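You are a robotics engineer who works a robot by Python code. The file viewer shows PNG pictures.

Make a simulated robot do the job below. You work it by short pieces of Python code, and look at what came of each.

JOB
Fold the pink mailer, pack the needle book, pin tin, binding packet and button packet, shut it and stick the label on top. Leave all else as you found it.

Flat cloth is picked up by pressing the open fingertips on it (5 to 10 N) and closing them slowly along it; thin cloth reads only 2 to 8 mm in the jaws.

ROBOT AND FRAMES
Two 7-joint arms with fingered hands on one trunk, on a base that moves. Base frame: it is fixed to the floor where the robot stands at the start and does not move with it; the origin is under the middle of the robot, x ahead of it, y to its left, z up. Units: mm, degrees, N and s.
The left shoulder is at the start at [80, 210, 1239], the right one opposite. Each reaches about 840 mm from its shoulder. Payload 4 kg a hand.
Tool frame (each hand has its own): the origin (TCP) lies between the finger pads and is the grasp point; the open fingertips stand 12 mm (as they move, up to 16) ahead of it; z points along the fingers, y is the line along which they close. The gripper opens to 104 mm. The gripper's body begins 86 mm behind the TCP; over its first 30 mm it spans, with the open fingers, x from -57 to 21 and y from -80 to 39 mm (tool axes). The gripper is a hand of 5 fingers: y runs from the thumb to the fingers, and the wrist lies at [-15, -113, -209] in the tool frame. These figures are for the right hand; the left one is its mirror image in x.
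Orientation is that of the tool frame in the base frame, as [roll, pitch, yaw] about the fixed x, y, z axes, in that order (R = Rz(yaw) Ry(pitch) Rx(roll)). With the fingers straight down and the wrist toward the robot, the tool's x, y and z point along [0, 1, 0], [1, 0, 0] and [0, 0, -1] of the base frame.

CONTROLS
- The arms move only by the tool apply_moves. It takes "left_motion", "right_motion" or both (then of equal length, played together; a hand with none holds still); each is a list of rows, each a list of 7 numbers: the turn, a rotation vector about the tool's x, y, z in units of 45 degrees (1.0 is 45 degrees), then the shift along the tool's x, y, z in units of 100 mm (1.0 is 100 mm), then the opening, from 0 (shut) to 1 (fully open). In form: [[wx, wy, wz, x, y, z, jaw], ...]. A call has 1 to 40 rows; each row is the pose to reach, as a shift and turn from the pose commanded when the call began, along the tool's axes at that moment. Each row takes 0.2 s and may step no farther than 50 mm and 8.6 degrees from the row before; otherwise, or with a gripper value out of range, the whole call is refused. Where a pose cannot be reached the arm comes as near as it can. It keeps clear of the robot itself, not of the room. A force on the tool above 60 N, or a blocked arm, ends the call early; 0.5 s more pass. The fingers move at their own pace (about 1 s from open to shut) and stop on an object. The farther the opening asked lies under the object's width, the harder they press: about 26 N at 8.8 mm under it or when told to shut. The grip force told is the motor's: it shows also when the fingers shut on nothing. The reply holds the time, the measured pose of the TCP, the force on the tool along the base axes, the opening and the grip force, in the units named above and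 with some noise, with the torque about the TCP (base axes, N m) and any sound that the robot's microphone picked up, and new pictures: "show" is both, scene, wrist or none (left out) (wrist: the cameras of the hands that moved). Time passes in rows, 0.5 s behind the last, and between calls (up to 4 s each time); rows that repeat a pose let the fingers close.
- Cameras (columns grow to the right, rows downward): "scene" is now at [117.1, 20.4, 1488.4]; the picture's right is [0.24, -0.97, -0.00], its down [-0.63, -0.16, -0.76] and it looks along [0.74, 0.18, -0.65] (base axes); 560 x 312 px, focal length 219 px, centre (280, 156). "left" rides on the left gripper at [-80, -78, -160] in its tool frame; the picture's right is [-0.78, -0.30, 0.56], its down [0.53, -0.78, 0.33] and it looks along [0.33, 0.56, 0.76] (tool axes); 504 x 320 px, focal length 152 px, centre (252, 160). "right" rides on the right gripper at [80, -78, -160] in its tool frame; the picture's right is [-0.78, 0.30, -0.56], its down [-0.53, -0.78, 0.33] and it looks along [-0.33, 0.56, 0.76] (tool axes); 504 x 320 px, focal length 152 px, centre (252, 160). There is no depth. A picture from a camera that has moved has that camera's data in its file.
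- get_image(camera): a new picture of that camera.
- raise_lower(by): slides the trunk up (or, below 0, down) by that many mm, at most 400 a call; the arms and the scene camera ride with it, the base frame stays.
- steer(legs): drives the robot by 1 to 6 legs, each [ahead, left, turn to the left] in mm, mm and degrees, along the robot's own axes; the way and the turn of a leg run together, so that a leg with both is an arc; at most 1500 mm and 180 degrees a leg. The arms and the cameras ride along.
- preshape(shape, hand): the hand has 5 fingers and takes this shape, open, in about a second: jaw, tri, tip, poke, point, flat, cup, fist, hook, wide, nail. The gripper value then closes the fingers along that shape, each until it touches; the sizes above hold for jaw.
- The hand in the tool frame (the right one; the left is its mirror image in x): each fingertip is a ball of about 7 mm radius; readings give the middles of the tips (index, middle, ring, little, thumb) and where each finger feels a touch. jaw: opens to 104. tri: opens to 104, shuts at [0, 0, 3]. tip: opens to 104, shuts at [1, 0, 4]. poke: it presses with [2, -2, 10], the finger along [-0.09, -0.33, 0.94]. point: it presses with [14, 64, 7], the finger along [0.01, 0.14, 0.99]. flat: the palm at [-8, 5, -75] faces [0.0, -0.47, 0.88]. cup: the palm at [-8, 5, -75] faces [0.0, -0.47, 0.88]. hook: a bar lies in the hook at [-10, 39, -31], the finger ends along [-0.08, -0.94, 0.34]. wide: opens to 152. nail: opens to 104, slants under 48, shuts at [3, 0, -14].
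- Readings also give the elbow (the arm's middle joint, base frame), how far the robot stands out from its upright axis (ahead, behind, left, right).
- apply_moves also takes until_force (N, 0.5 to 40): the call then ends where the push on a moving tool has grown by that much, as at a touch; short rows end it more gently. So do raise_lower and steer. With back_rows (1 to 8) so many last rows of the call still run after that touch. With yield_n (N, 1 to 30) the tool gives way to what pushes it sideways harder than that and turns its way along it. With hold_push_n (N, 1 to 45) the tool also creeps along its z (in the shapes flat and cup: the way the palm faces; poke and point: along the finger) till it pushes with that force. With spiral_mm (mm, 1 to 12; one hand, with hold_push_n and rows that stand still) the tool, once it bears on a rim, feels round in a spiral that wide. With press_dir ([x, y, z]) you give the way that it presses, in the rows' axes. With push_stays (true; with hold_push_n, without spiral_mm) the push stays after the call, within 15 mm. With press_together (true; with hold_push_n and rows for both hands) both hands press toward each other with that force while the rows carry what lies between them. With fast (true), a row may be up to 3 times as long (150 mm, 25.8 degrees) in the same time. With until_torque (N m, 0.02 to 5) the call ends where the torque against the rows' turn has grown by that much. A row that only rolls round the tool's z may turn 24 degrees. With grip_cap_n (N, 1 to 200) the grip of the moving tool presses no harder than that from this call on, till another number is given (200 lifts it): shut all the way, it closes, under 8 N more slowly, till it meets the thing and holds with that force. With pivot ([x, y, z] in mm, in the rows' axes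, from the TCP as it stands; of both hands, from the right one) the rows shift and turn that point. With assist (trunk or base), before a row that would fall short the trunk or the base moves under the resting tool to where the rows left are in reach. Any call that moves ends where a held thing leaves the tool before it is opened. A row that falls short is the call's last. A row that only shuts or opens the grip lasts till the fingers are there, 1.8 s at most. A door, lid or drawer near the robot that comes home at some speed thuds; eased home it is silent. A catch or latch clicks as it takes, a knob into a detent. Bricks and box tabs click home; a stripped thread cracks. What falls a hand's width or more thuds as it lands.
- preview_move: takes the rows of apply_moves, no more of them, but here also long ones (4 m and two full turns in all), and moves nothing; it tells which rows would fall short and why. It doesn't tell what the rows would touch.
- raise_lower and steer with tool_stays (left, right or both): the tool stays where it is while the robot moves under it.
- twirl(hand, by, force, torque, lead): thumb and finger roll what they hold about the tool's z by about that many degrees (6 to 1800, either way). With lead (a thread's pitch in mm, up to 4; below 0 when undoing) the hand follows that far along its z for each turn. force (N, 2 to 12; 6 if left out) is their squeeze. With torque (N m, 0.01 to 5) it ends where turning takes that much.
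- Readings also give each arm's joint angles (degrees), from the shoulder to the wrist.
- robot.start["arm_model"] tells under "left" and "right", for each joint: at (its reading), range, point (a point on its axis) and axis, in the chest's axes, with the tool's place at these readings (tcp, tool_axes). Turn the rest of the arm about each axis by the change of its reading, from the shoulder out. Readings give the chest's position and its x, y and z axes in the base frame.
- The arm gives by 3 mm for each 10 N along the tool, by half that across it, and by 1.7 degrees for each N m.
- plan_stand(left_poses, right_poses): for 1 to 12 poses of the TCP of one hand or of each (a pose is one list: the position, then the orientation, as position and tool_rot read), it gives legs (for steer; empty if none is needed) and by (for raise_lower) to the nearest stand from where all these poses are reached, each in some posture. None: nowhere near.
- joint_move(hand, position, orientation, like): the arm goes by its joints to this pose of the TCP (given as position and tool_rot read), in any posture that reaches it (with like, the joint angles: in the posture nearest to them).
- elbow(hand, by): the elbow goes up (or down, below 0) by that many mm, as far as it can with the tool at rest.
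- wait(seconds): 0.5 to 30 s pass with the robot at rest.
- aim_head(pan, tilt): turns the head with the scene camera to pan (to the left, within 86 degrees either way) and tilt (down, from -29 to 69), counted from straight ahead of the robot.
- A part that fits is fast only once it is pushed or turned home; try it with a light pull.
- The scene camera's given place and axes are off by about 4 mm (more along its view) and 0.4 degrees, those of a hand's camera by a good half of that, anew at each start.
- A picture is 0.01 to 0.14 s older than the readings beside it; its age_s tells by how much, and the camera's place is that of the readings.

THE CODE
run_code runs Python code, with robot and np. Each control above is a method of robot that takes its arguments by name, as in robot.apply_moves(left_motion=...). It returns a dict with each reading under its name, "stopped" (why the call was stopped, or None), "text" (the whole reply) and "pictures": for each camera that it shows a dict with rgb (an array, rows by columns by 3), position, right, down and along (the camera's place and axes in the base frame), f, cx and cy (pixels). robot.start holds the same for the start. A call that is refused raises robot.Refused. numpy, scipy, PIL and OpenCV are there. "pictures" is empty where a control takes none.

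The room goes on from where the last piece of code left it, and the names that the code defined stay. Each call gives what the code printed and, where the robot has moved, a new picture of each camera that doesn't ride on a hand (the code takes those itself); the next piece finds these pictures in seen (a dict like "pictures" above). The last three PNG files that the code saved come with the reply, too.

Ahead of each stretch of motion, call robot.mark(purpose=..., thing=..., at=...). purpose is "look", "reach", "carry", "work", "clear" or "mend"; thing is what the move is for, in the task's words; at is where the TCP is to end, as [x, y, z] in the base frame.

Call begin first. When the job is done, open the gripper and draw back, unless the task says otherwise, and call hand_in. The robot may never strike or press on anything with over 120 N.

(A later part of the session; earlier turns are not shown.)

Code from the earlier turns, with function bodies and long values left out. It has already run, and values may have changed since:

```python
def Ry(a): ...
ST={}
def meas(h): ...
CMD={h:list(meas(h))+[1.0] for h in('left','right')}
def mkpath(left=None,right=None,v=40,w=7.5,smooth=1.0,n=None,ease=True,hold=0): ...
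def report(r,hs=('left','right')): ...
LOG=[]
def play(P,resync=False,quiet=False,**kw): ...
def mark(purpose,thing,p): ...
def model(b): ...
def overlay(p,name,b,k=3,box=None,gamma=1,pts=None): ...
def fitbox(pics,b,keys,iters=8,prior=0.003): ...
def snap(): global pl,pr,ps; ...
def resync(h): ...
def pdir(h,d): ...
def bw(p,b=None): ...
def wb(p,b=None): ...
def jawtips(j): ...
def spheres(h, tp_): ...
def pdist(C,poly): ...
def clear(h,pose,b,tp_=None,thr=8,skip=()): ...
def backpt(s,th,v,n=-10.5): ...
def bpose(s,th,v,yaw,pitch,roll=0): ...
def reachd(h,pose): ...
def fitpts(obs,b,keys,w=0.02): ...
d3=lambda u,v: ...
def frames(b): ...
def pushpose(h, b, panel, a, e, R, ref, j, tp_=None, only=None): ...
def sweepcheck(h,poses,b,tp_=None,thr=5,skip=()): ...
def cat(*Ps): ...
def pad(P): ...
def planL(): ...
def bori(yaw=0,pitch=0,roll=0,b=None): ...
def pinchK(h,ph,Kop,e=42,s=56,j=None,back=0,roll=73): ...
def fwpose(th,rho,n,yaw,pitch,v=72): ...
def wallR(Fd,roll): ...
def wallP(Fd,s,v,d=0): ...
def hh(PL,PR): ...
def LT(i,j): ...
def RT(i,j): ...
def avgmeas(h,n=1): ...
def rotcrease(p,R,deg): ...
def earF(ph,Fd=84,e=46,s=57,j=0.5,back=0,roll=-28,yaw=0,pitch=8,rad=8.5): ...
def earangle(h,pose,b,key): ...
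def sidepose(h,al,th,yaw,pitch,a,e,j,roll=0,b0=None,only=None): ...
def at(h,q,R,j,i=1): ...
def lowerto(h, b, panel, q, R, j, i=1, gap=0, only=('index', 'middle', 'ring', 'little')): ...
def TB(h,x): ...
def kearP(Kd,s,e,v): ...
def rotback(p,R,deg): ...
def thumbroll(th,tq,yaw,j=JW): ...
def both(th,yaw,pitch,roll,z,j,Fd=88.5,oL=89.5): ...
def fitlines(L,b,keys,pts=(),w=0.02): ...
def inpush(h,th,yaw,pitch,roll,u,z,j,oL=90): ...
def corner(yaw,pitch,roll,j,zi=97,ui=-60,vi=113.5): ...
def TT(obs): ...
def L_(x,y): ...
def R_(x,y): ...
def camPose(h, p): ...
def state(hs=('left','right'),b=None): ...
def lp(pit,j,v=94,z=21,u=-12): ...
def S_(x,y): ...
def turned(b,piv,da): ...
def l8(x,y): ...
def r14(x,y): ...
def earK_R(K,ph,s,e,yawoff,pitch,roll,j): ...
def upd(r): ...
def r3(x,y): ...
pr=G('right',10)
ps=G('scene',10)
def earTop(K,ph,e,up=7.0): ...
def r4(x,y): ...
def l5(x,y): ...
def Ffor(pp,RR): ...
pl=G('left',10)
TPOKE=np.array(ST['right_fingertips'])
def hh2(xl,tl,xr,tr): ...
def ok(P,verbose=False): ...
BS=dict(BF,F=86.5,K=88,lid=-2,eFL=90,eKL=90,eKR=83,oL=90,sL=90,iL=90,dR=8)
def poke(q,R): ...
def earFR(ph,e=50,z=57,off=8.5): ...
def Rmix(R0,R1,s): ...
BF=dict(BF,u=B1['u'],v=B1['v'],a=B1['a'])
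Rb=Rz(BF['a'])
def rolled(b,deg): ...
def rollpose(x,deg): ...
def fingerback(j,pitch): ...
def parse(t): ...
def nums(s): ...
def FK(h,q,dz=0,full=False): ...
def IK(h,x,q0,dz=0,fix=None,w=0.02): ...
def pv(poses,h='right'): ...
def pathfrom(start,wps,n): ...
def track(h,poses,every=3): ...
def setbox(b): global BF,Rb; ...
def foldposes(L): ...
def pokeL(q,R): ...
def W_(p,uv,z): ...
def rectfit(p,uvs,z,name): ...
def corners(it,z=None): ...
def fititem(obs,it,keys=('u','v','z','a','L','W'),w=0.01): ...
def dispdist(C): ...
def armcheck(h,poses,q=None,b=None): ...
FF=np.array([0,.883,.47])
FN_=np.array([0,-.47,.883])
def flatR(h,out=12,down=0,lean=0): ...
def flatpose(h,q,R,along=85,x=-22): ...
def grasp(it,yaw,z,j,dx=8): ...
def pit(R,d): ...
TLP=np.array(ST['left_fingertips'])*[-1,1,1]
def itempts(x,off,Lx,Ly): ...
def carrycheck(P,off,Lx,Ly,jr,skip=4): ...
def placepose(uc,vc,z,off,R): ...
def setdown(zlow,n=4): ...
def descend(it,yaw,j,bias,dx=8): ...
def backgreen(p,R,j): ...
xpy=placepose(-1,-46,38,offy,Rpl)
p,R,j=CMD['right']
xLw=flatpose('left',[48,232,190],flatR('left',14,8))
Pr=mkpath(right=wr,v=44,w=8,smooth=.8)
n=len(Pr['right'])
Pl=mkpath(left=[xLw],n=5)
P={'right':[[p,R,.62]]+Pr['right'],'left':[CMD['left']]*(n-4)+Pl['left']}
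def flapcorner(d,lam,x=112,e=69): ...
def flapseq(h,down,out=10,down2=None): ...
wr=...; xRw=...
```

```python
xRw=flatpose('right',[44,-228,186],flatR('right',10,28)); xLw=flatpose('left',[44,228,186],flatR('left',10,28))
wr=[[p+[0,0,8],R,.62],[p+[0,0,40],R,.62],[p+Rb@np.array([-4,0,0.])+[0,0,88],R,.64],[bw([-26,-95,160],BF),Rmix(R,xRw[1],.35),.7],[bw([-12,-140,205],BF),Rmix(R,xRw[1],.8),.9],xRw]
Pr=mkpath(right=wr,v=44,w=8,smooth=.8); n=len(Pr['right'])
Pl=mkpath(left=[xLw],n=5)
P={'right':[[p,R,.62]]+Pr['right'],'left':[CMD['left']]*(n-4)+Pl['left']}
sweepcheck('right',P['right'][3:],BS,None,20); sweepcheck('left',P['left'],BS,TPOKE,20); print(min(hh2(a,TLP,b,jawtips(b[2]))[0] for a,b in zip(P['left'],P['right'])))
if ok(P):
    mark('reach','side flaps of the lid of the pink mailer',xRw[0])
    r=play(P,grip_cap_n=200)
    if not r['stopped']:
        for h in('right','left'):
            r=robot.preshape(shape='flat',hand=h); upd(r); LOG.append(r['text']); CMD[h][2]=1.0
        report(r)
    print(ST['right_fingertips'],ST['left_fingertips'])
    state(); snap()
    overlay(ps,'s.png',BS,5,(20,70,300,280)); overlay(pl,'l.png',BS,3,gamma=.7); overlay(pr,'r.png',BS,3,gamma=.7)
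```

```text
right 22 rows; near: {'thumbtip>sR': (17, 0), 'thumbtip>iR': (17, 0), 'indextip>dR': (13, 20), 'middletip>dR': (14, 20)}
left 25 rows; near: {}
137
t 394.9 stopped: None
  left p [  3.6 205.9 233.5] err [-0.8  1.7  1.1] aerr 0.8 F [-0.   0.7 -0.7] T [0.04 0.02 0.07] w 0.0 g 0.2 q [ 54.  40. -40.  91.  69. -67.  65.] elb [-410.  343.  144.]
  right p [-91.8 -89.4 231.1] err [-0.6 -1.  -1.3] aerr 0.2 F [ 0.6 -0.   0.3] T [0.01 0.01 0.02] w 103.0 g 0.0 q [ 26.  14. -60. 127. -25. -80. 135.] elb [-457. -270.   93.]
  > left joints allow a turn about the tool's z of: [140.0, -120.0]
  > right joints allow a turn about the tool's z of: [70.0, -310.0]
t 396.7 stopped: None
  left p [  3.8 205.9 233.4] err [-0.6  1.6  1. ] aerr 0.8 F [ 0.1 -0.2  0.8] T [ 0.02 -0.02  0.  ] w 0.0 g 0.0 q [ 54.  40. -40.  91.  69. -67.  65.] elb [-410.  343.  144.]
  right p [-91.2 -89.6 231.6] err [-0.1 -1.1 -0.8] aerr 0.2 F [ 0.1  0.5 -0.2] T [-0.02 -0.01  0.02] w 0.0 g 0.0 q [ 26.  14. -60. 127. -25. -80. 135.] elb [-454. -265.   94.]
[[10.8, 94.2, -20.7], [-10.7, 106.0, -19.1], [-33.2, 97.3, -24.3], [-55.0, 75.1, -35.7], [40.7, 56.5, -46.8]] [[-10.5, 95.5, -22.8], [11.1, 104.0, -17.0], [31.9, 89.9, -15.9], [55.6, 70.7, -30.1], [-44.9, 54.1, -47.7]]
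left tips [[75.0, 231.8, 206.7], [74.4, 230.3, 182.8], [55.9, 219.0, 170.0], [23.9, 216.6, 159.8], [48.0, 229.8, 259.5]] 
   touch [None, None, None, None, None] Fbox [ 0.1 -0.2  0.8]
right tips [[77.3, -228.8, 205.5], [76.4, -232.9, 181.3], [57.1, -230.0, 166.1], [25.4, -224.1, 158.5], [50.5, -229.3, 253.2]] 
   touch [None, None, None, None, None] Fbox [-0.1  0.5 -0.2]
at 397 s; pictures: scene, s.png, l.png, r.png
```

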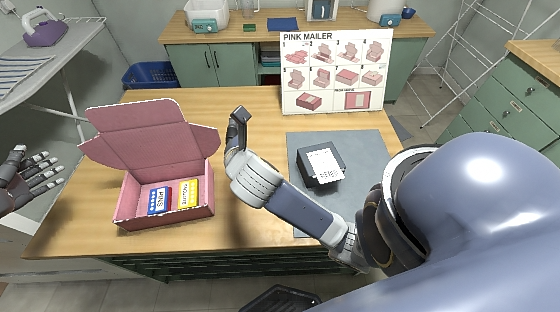

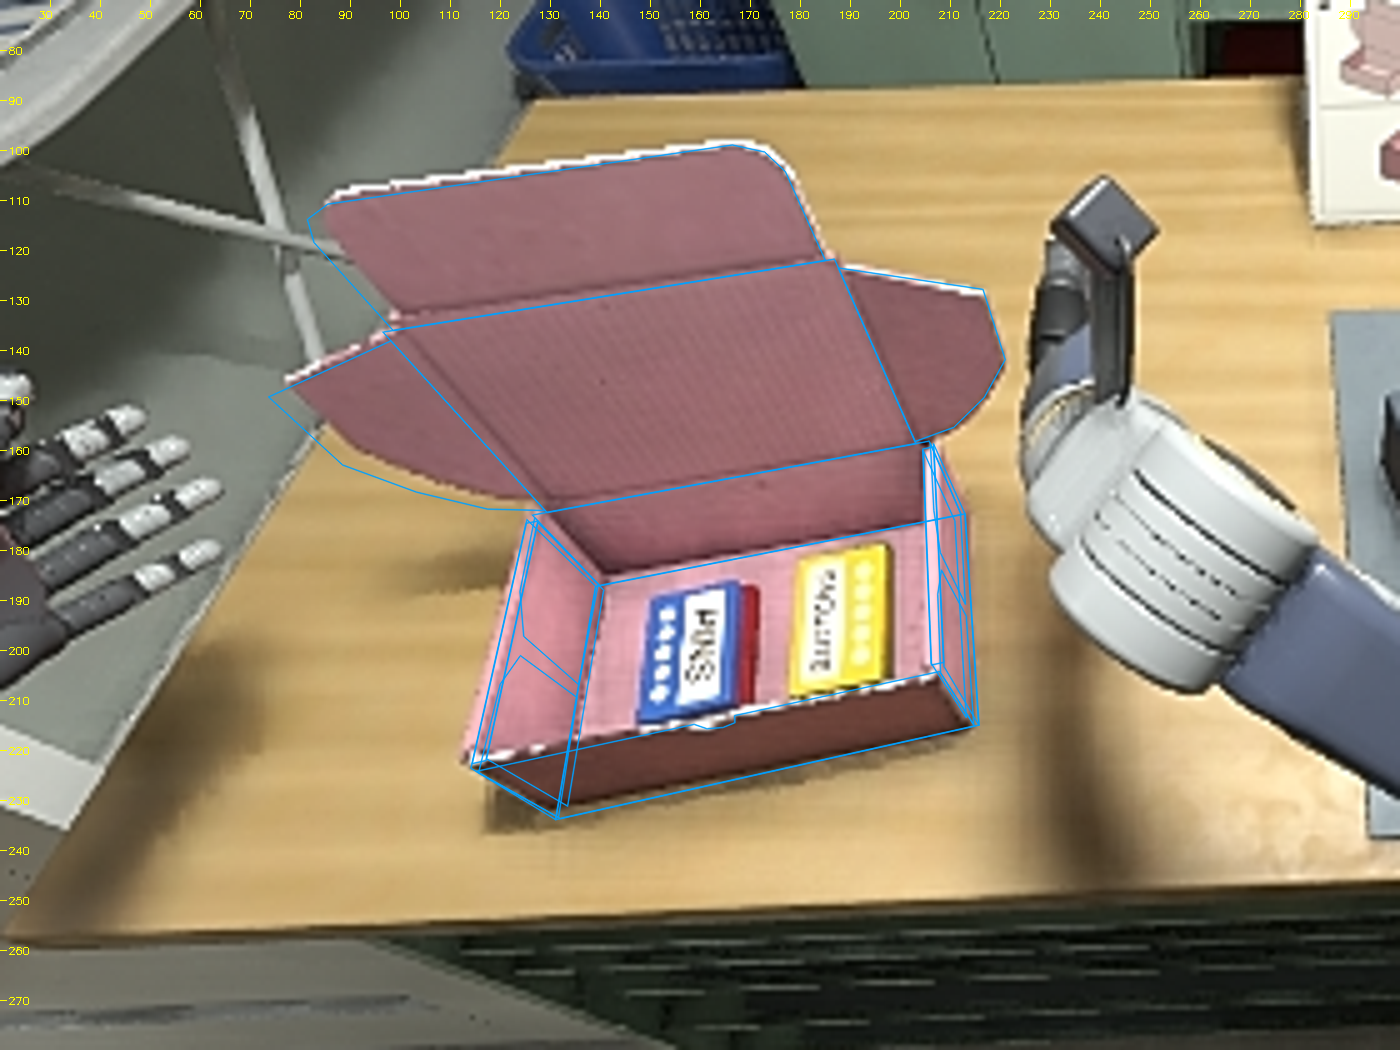

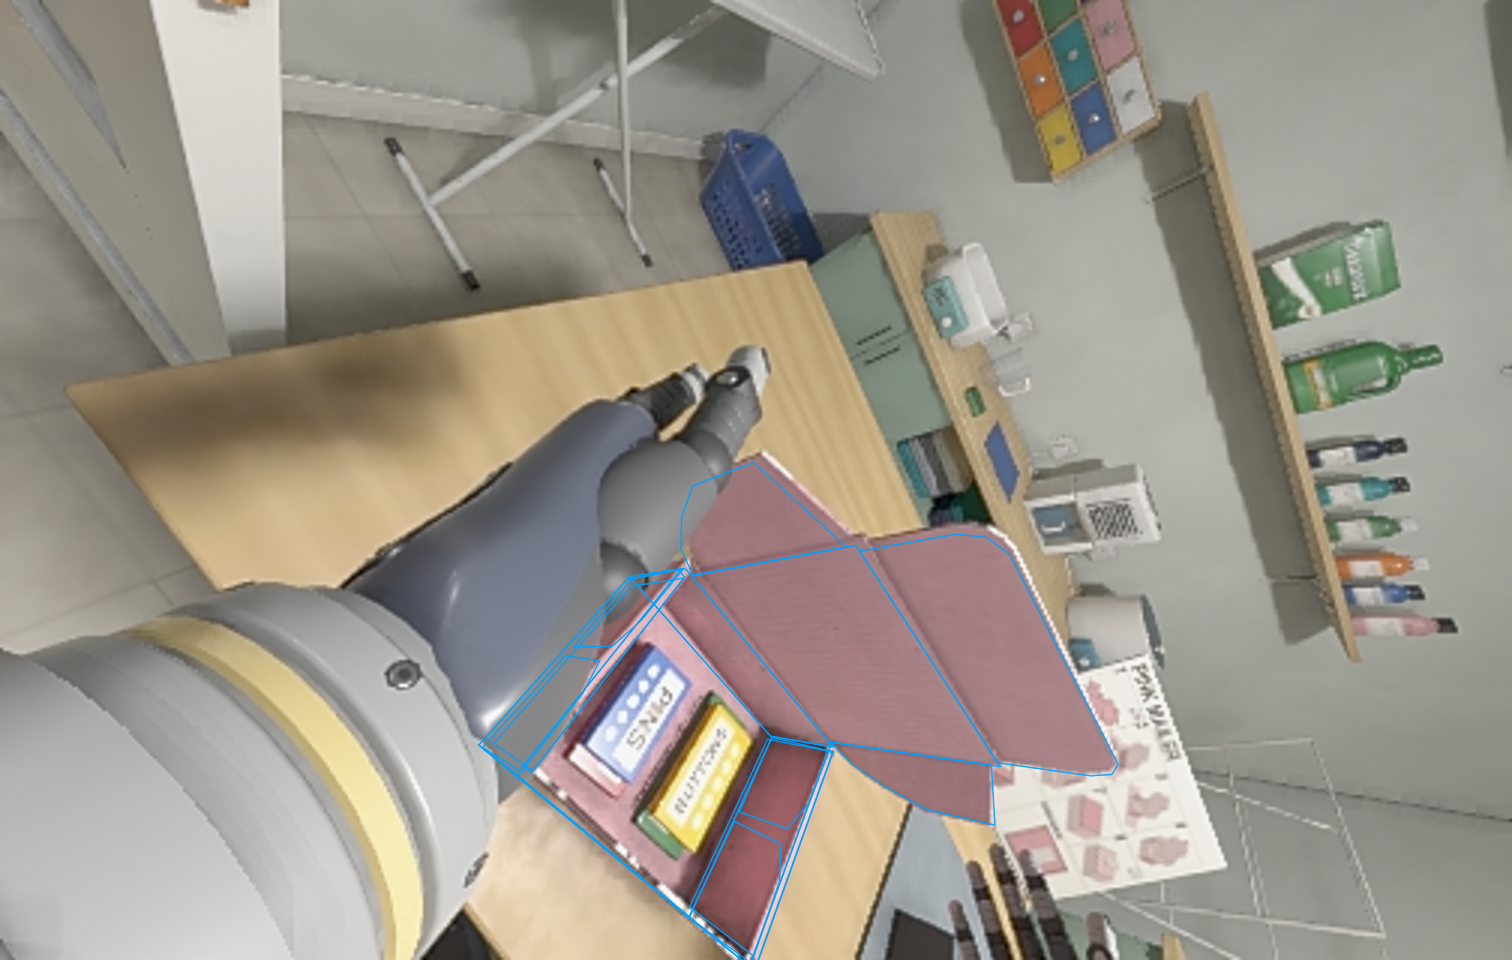

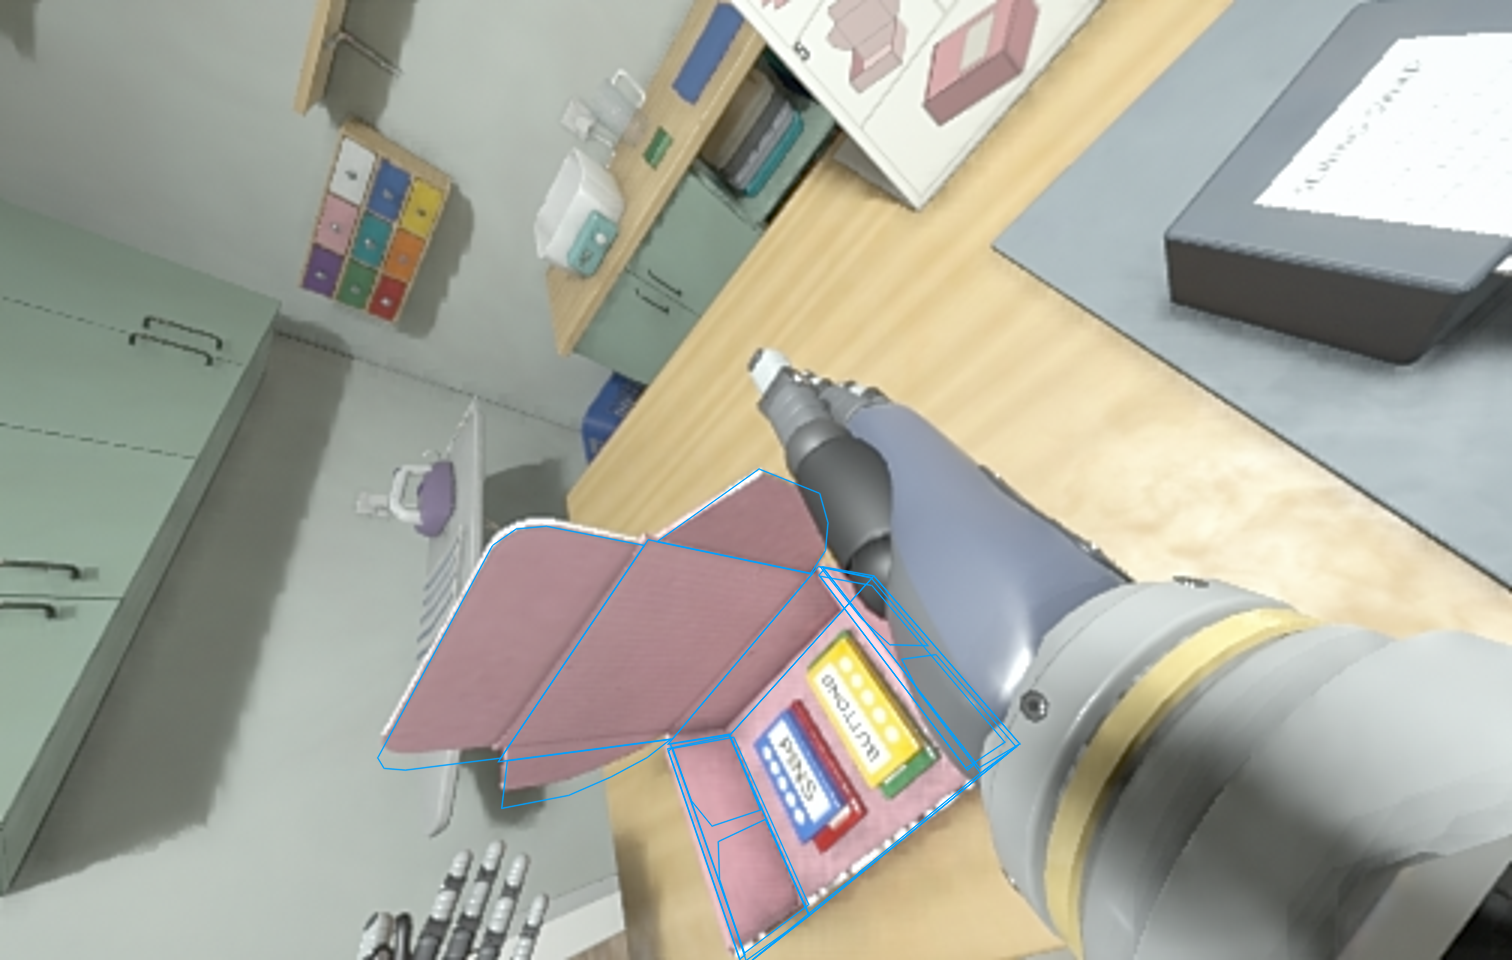

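```python
obs=[(ps,'dL',2,(77.2,145.6)),(ps,'dR',2,(216.7,128)),(ps,'lid',2,(98,133.5)),(ps,'lid',1,(186.5,121.5)),(ps,'lid',3,(129,170)),(ps,'front',2,(113.3,222)),(ps,'bottom',0,(215,214)),(ps,'bottom',3,(131,232)),
 (pl,'dL',2,(761/3,452/3)),(pl,'dR',2,(994/3,823/3)),(pl,'lid',2,(862/3,540/3)),(pl,'lid',1,(1000/3,766/3)),(pl,'lid',0,(830/3,743/3)),
 (pr,'dR',2,(760/3,471/3)),(pr,'dL',2,(502/3,788/3)),(pr,'lid',1,(645/3,540/3)),(pr,'lid',2,(497/3,748/3)),(pr,'lid',3,(668/3,737/3)),(pr,'front',2,(735/3,948/3))]
B2=fitpts(obs,BS,['u','v','a','K','lid','dL','dR','F'])
print(TT([(ps,77.2,145.6),(pl,761/3,452/3),(pr,502/3,788/3)]),TT([(ps,216.7,128),(pl,994/3,823/3),(pr,760/3,471/3)]))
print(TT([(ps,98,133.5),(pl,862/3,540/3),(pr,497/3,748/3)]),TT([(ps,186.5,121.5),(pl,1000/3,766/3),(pr,645/3,540/3)]))
overlay(pl,'l.png',B2,5,(140,100,420,320),gamma=.7); overlay(pr,'r.png',B2,5,(100,100,380,320),gamma=.7)
```

```text
{'u': -56.1, 'v': 63.8, 'a': -19.7, 'K': 90.4, 'lid': -4.4, 'dL': -3.9, 'dR': 7.7, 'F': 89.6} res [-1.3 -0.2 -0.  -0.1 -0.4  0.7  0.6 -0.1  0.7  1.1  1.  -1.1 -0.7  0.6
 -0.9 -0.7  1.  -0.4  0.2  1.  -0.8 -0.9  0.1 -0.4 -0.7 -0.  -0.2 -0.7
 -0.4  0.5  0.9 -1.   0.1  0.9  0.8 -1.2  0.2  0.6]
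(array([ 99.5, 174. , 195.9]), [array([-0.4,  0.1]), array([ 0.5, -0.1]), array([ 0.5, -0.1])]) (array([  76.1, -174.5,  197.8]), [array([-0.2, -0. ]), array([-0.3,  0.3]), array([-0.2, -0.6])])
(array([ 94.6, 103.8, 227.1]), [array([0.3, 0.2]), array([ 0.3, -0.3]), array([-0. ,  0.2])]) (array([  87. , -105.8,  227.1]), [array([-0.1,  0. ]), array([ 0.2, -0.1]), array([0.3, 0. ])])
at 397 s; pictures: l.png, r.png
```

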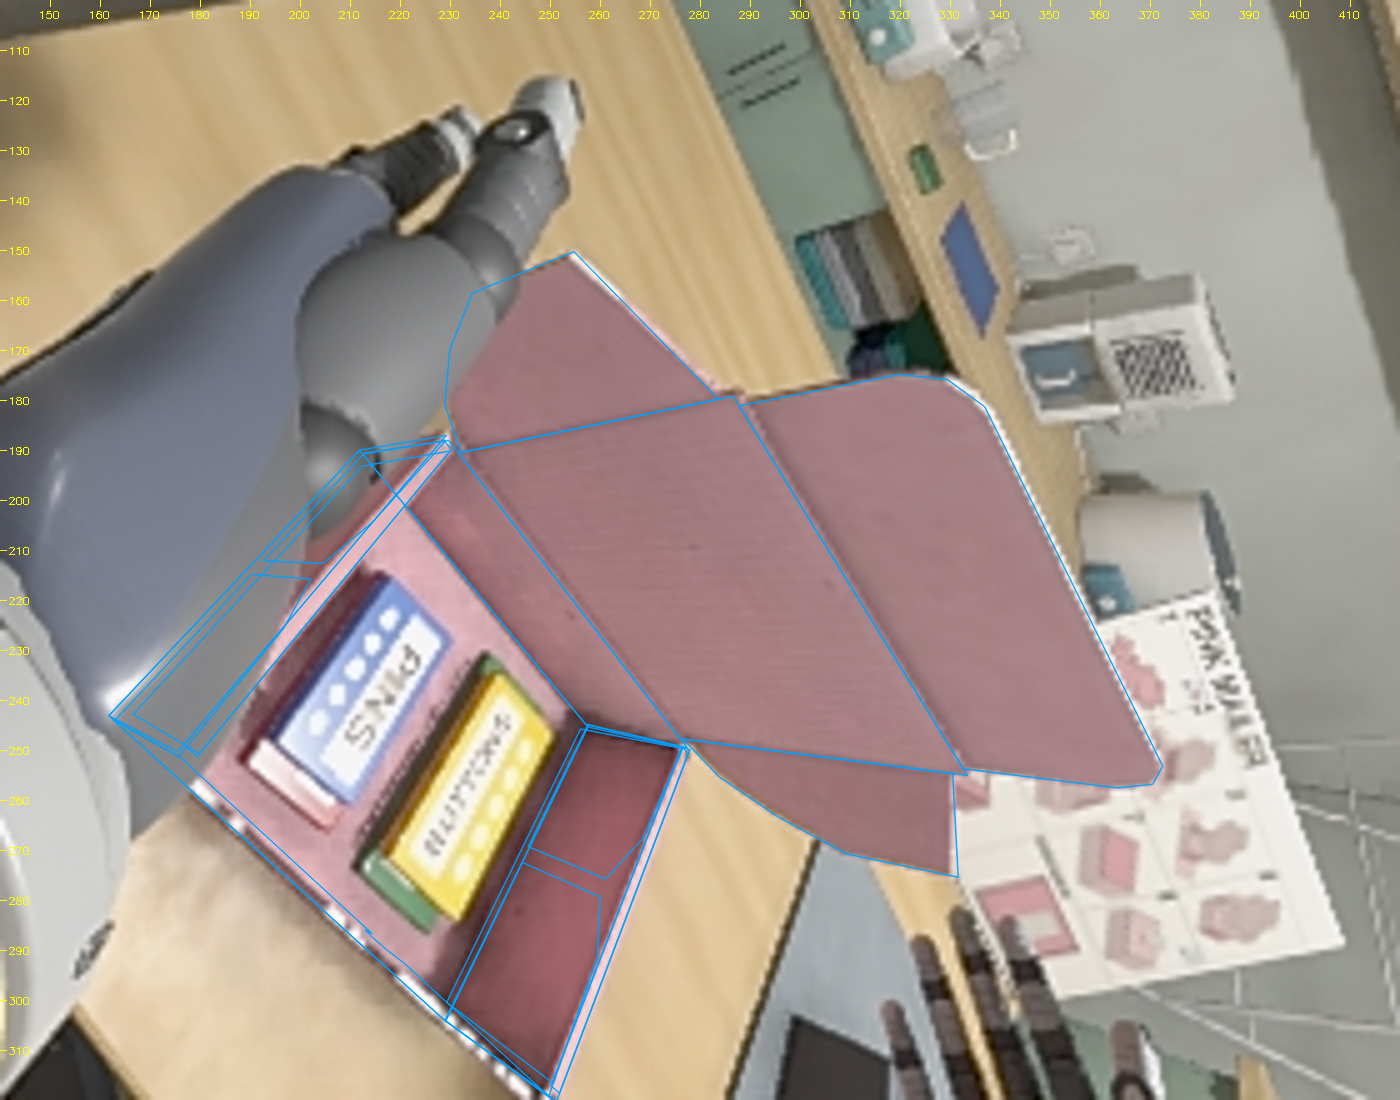

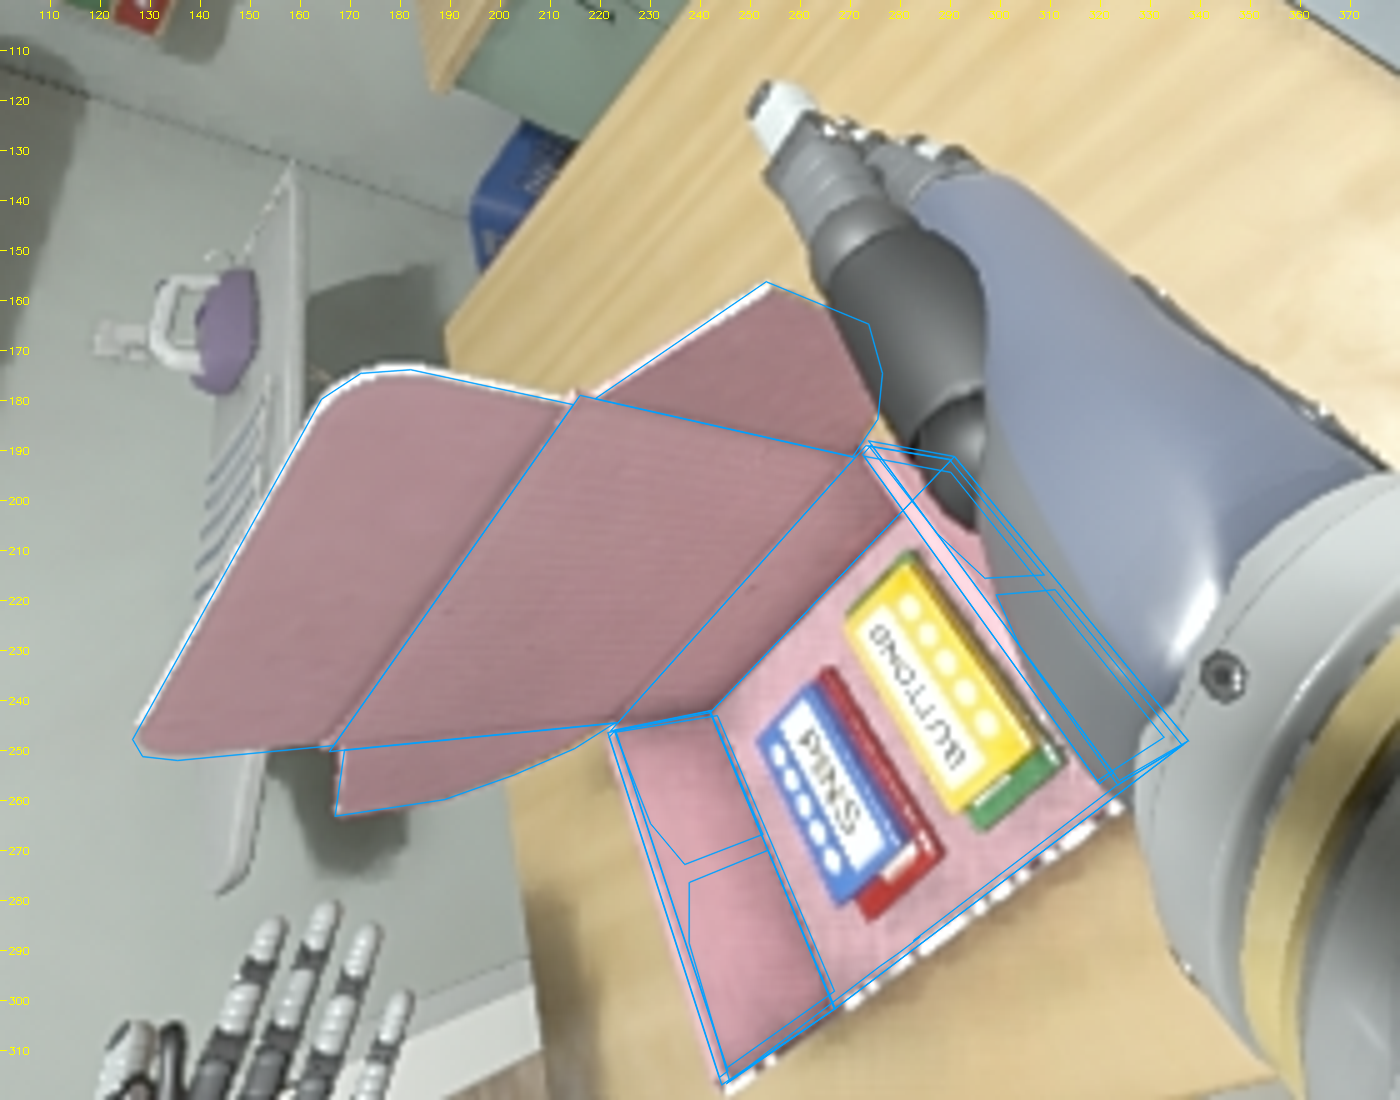

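```python
B2=fitpts(obs,dict(BS,K=88,F=87),['u','v','a','lid','dL','dR'])
setbox(B2); BS.update(K=88,F=87,lid=B2['lid'],dL=B2['dL'],dR=B2['dR'])
TFLAT=np.array([[10.7,94.7,-21.5],[-10.8,105.5,-18.5],[-33,96,-23],[-55,74,-34],[42,56,-47]])
def flappt(b,n,x,e):
    o,ea,ee,nn=frames(b)['d'+n]; return o+x*ea+e*ee,nn
def flapsq(h,d,lid,out,down=28,x=100,over=26,press=1.0,emin=38):
    n='L' if h=='left' else 'R'; s=1 if h=='left' else -1
    b=dict(BS,lid=lid); b['d'+n]=d; R=flatR(h,out,down); poly=model(b)['d'+n]
    N,C,r=spheres(h,TFLAT); k=[i for i,a in enumerate(N) if a.startswith(('index','middle','ring','little'))]
    tip=TFLAT[1]*[-s,1,1]; f=R@FF; nrm=R@FN_
    pe,nn=flappt(b,n,x,69)
    # middle finger crosses the free edge 'over' mm behind its tip; slide along the palm normal to touch
    base=pe+f*over-R@tip
    for t in np.arange(-45,20,.25):
        p=base+t*nrm; D=pdist(p+C[k]@R.T,poly)-1.5-r[k]
        if D.min()<-press: break
    return [p,R,1.0],b,N[k[D.argmin()]]
def tipsbox(h,x,T): return wb(x[0]+(T*[(-1 if h=='left' else 1),1,1])@x[1].T,BF)
for d,lid,out in[(-4,-4,-35),(15,-3,-33),(35,-2,-28),(55,-1,-22),(75,0,-18),(94,1,-15)]:
    x,b,c=flapsq('left',d,lid,out); T=tipsbox('left',x,TFLAT)
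    print(d,c,T[[0,1,2,4]].round().tolist(),{k:v for k,v in clear('left',x,b,TFLAT,6).items()})
```

```text
{'u': -55.7, 'v': 63.9, 'a': -19.9, 'lid': -0.6, 'dL': -2.5, 'dR': 7.7} res [-1.4 -0.3  0.  -0.1 -0.3  0.5  0.6 -0.1  1.1 -0.   0.6 -0.1 -0.9  0.7
 -1.  -1.   1.1 -0.4  0.2  1.  -0.6 -1.   0.1 -0.1 -0.3 -1.1 -0.1 -0.8
 -0.5  0.6  1.  -0.9  0.1  0.6  0.4 -2.7  0.6  2.3]
-4 index [[115.0, 164.0, 189.0], [116.0, 166.0, 165.0], [100.0, 177.0, 151.0], [96.0, 183.0, 239.0]] {'index>dL': -1, 'indextip>dL': 6, 'middle>dL': 2, 'ring>dL': 6, 'ringtip>dL': 0}
15 index [[91.0, 163.0, 192.0], [92.0, 165.0, 167.0], [75.0, 175.0, 153.0], [72.0, 180.0, 241.0]] {'index>dL': -1, 'indextip>dL': 4, 'middle>dL': 2, 'ring>dL': 6, 'ringtip>dL': 0}
35 ringtip [[69.0, 155.0, 193.0], [70.0, 157.0, 169.0], [52.0, 166.0, 154.0], [48.0, 171.0, 242.0]] {'index>dL': 0, 'indextip>dL': 2, 'middle>dL': 2, 'middletip>dL': 5, 'ring>dL': 6, 'ringtip>dL': -1}
55 ringtip [[51.0, 141.0, 193.0], [52.0, 144.0, 169.0], [33.0, 150.0, 154.0], [29.0, 155.0, 242.0]] {'index>dL': 0, 'indextip>dL': 1, 'middle>dL': 3, 'middletip>dL': 3, 'ringtip>dL': -1}
75 indextip [[41.0, 126.0, 193.0], [41.0, 128.0, 169.0], [23.0, 134.0, 154.0], [18.0, 138.0, 242.0]] {'index>dL': 4, 'indextip>dL': -1, 'middletip>dL': 2, 'ringtip>dL': 3}
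94 indextip [[39.0, 111.0, 192.0], [39.0, 113.0, 167.0], [20.0, 118.0, 153.0], [15.0, 122.0, 241.0]] {'indextip>dL': -1, 'middletip>dL': 2}
at 397 s; pictures: none, as the robot has not moved
```

```python
def flapsq(h,d,lid,out,down=28,x=100,over=26,press=1.0,lean=0):
    n='L' if h=='left' else 'R'; s=1 if h=='left' else -1
    b=dict(BS,lid=lid); b['d'+n]=d; R=flatR(h,out,down,lean); poly=model(b)['d'+n]
    N,C,r=spheres(h,TFLAT); k=[i for i,a in enumerate(N) if a.startswith(('index','middle','ring','little'))]
    tip=TFLAT[1]*[-s,1,1]; f=R@FF; nrm=R@FN_
    pe,nn=flappt(b,n,x,69); base=pe+f*over-R@tip
    for t in np.arange(-45,20,.25):
        p=base+t*nrm; D=pdist(p+C[k]@R.T,poly)-1.5-r[k]
        if D.min()<-press: break
    return [p,R,1.0],b,N[k[D.argmin()]]
for lean in(-10,10):
    x,b,c=flapsq('left',94,1,-15,x=112,over=32,lean=lean); print(lean,c,tipsbox('left',x,TFLAT).round().tolist())
def lowerpose(h,x0,lam0,lam,bias=0,rot=0):
    s=1 if h=='left' else -1; tip=TFLAT[1]*[-s,1,1]; q=wb(x0[0]+x0[1]@tip,BF); o=np.array([79.3,0,78.5])
    v=q-o; v2=Ry(-(lam-lam0))@v; rad=np.array([v2[0],0,v2[2]]); v2=v2-bias*rad/np.linalg.norm(rad)
    R=Rb@Ry(-rot)@Rb.T@x0[1]
    return [bw(o+v2,BF)-R@tip,R,1.0]
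```

```text
-10 middletip [[44.0, 112.0, 198.0], [43.0, 111.0, 174.0], [23.0, 112.0, 160.0], [-9.0, 116.0, 152.0], [20.0, 129.0, 246.0]]
10 indextip [[46.0, 111.0, 204.0], [48.0, 117.0, 180.0], [30.0, 126.0, 166.0], [-0.0, 137.0, 158.0], [21.0, 117.0, 253.0]]
at 397 s; pictures: none, as the robot has not moved
```

```python
SQ={};LW={}
for h,d0 in(('left',-2.5),('right',7.7)):
    L=[]
    spec=[(d0,-.6,-35,28,91,26,-3,0),(d0+4,-.5,-35,28,91,26,1.0,0),(22,0,-32,28,91,26,1.5,0),(40,.5,-27,29,94,26,1.5,-1),(58,1,-22,31,102,27,1.5,-3),(76,1.5,-18,34,112,29,1.5,-5),(95,2,-15,36,119,31,1.5,-6)]
    for d,lid,out,dn,xx,ov,pr_,ln in spec:
        x,b,c=flapsq(h,d,lid,out,dn,xx,ov,pr_,ln); L.append(x)
        if h=='left': print(d,c,tipsbox(h,x,TFLAT)[:4].round().tolist(),clear(h,x,b,TFLAT,3))
    SQ[h]=L; LW[h]=[lowerpose(h,L[-1],0,l,3*min(1,l/15)) for l in(10,20,30,40,50)]
    b=dict(BS,lid=52,dL=93,dR=93); print(h,tipsbox(h,LW[h][-1],TFLAT).round().tolist(),clear(h,LW[h][-1],b,TFLAT,12))
print([hh2(a,TFLAT,b,TFLAT) for a,b in[(SQ['left'][-1],SQ['right'][-1]),(LW['left'][-1],LW['right'][-1])]])
pre={h:[SQ[h][0][0]+Rb@np.array([-2,(22 if h=='left' else -22),0.]),SQ[h][0][1],1.0] for h in SQ}
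for h in SQ:
    full=pathfrom(CMD[h],[pre[h]]+SQ[h]+LW[h],30); print(pv(full,h)); armcheck(h,full)
    sweepcheck(h,pathfrom(CMD[h],[pre[h],SQ[h][0]],14),BS,TFLAT,10)
```

```text
-2.5 ringtip [[110.0, 168.0, 181.0], [111.0, 171.0, 157.0], [95.0, 182.0, 142.0], [68.0, 199.0, 134.0]] {}
1.5 ringtip [[102.0, 165.0, 181.0], [104.0, 167.0, 157.0], [87.0, 178.0, 143.0], [60.0, 196.0, 135.0]] {'index>dL': 0, 'middle>dL': 3, 'ringtip>dL': -1}
22 ringtip [[78.0, 161.0, 182.0], [79.0, 163.0, 158.0], [62.0, 173.0, 143.0], [35.0, 189.0, 136.0]] {'index>dL': 0, 'middle>dL': 2, 'ringtip>dL': -1}
40 ringtip [[60.0, 153.0, 185.0], [61.0, 155.0, 161.0], [42.0, 163.0, 147.0], [13.0, 177.0, 139.0]] {'index>dL': 1, 'ringtip>dL': -1}
58 ringtip [[48.0, 140.0, 191.0], [47.0, 142.0, 167.0], [27.0, 148.0, 154.0], [-3.0, 158.0, 147.0]] {'indextip>dL': 3, 'ringtip>dL': -1}
76 ringtip [[41.0, 123.0, 198.0], [39.0, 125.0, 174.0], [18.0, 129.0, 162.0], [-14.0, 137.0, 157.0]] {'indextip>dL': -1, 'middletip>dL': 0, 'ringtip>dL': -1}
95 indextip [[42.0, 110.0, 202.0], [38.0, 111.0, 178.0], [17.0, 114.0, 166.0], [-16.0, 120.0, 163.0]] {'indextip>dL': -1, 'middletip>dL': 0}
left [[-17.0, 110.0, 134.0], [-20.0, 111.0, 110.0], [-42.0, 114.0, 98.0], [-74.0, 120.0, 95.0], [-33.0, 122.0, 186.0]] {'littletip>front': 11, 'indextip>lid': 11, 'thumbtip>lid': 10, 'thumb>tuck': 7, 'thumbtip>tuck': 9, 'littletip>eFL': 12, 'index>dL': 4, 'indextip>dL': -3, 'middle>dL': 6, 'middletip>dL': -1, 'ring>dL': 9, 'ringtip>dL': 3, 'ringtip>oL': 12, 'littletip>oL': 9, 'ringtip>sL': 12, 'littletip>sL': 9, 'littletip>iL': 11}
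right [[-17.0, -110.0, 134.0], [-20.0, -111.0, 110.0], [-42.0, -114.0, 98.0], [-74.0, -120.0, 95.0], [-33.0, -122.0, 186.0]] {'littletip>front': 11, 'indextip>lid': 11, 'thumbtip>lid': 10, 'thumb>tuck': 7, 'thumbtip>tuck': 9, 'littletip>eFR': 12, 'index>dR': 4, 'indextip>dR': -3, 'middle>dR': 6, 'middletip>dR': -1, 'ring>dR': 9, 'ringtip>dR': 3, 'ringtip>oR': 12, 'littletip>oR': 9, 'ringtip>sR': 12, 'littletip>sR': 9, 'littletip>iR': 11}
[(206, 'indextip', 'indextip'), (206, 'indextip', 'indextip')]
every row is in reach
left forearm to disp 576 table 223 box 206; q6 -101..-69 q end [ 59.  30. -42.  95.  79. -92.  52.]
left 14 rows; near: {'index>dL': (4, 13), 'indextip>dL': (10, 13), 'middle>dL': (7, 13), 'ring>dL': (9, 13), 'ringtip>dL': (3, 13)}
every row is in reach
right forearm to disp 74 table 44 box 205; q6 -80..-65 q end [ 18.  -3. -61. 124. -19. -65. 128.]
right 14 rows; near: {'index>dR': (4, 13), 'indextip>dR': (9, 13), 'middle>dR': (7, 13), 'ring>dR': (9, 13), 'ringtip>dR': (3, 13)}
at 397 s; pictures: scene
```

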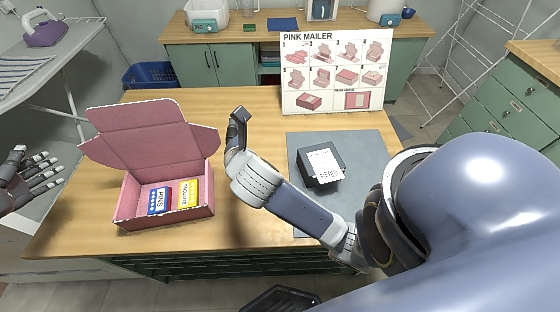

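```python
SQ={}
for h,d0 in(('left',-2.5),('right',7.7)):
    spec=[(d0,-.6,-35,28,89,35,-4,0),(d0+4,-.5,-35,28,89,35,1.0,0),(25,0,-32,28,90,34,1.5,0),(42,.5,-27,29,94,32,1.5,-1),(59,1,-22,31,102,31,1.5,-3),(77,1.5,-18,34,112,30,1.5,-5),(95,2,-15,36,119,31,1.5,-6)]
    SQ[h]=[flapsq(h,*s_)[0] for s_ in spec]
pre={h:[SQ[h][0][0]+Rb@np.array([-2,(20 if h=='left' else -20),0.]),SQ[h][0][1],1.0] for h in SQ}
P=mkpath(left=[pre['left'],SQ['left'][0]],right=[pre['right'],SQ['right'][0]],v=25,w=7.5,smooth=.5)
for h in P: sweepcheck(h,P[h],BS,TFLAT,8)
if ok(P):
    mark('reach','side flaps of the lid of the pink mailer',SQ['right'][0][0])
    r=play(P); state(); snap()
    overlay(ps,'s.png',BS,5,(20,70,300,280)); overlay(pl,'l.png',BS,3,gamma=.7); overlay(pr,'r.png',BS,3,gamma=.7)
```

```text
left 9 rows; near: {'index>dL': (5, 8), 'middle>dL': (7, 8), 'ring>dL': (5, 8), 'ringtip>dL': (4, 8)}
right 9 rows; near: {'index>dR': (5, 8), 'middle>dR': (7, 8), 'ring>dR': (5, 8), 'ringtip>dR': (4, 8)}
t 399.6 stopped: None
  left p [ 15.7 199.9 203.6] err [-1.3  1.2  2.1] aerr 0.6 F [-0.2 -0.5  0.4] T [ 0.   -0.01 -0.03] w 0.0 g 0.0 q [ 30.  70. -36.  23.  98. -98.   8.] elb [-277.  345.  272.]
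  right p [-97.4 -82.2 200.3] err [ 0.2 -0.7 -1.7] aerr 0.3 F [ 0.5  0.2 -0.6] T [-0.    0.01  0.  ] w 95.9 g 0.1 q [ 51.  16. -51. 116.  49. -69.  72.] elb [-474. -290.   97.]
  > left joints allow a turn about the tool's z of: [20.0, -40.0]
  > right joints allow a turn about the tool's z of: [120.0, -210.0]
left tips [[114.8, 164.1, 178.6], [116.6, 168.0, 153.9], [101.0, 179.1, 137.9], [72.5, 195.7, 131.1], [96.1, 184.5, 225.4]] 
   touch [None, None, None, None, None] Fbox [-0.  -0.5  0.4]
right tips [[105.9, -166.7, 174.8], [105.9, -166.6, 149.7], [90.2, -178.3, 134.6], [63.5, -196.5, 127.2], [85.3, -182.1, 221.8]] 
   touch [None, None, None, None, None] Fbox [ 0.4  0.4 -0.6]
at 400 s; pictures: scene, s.png, l.png, r.png
```

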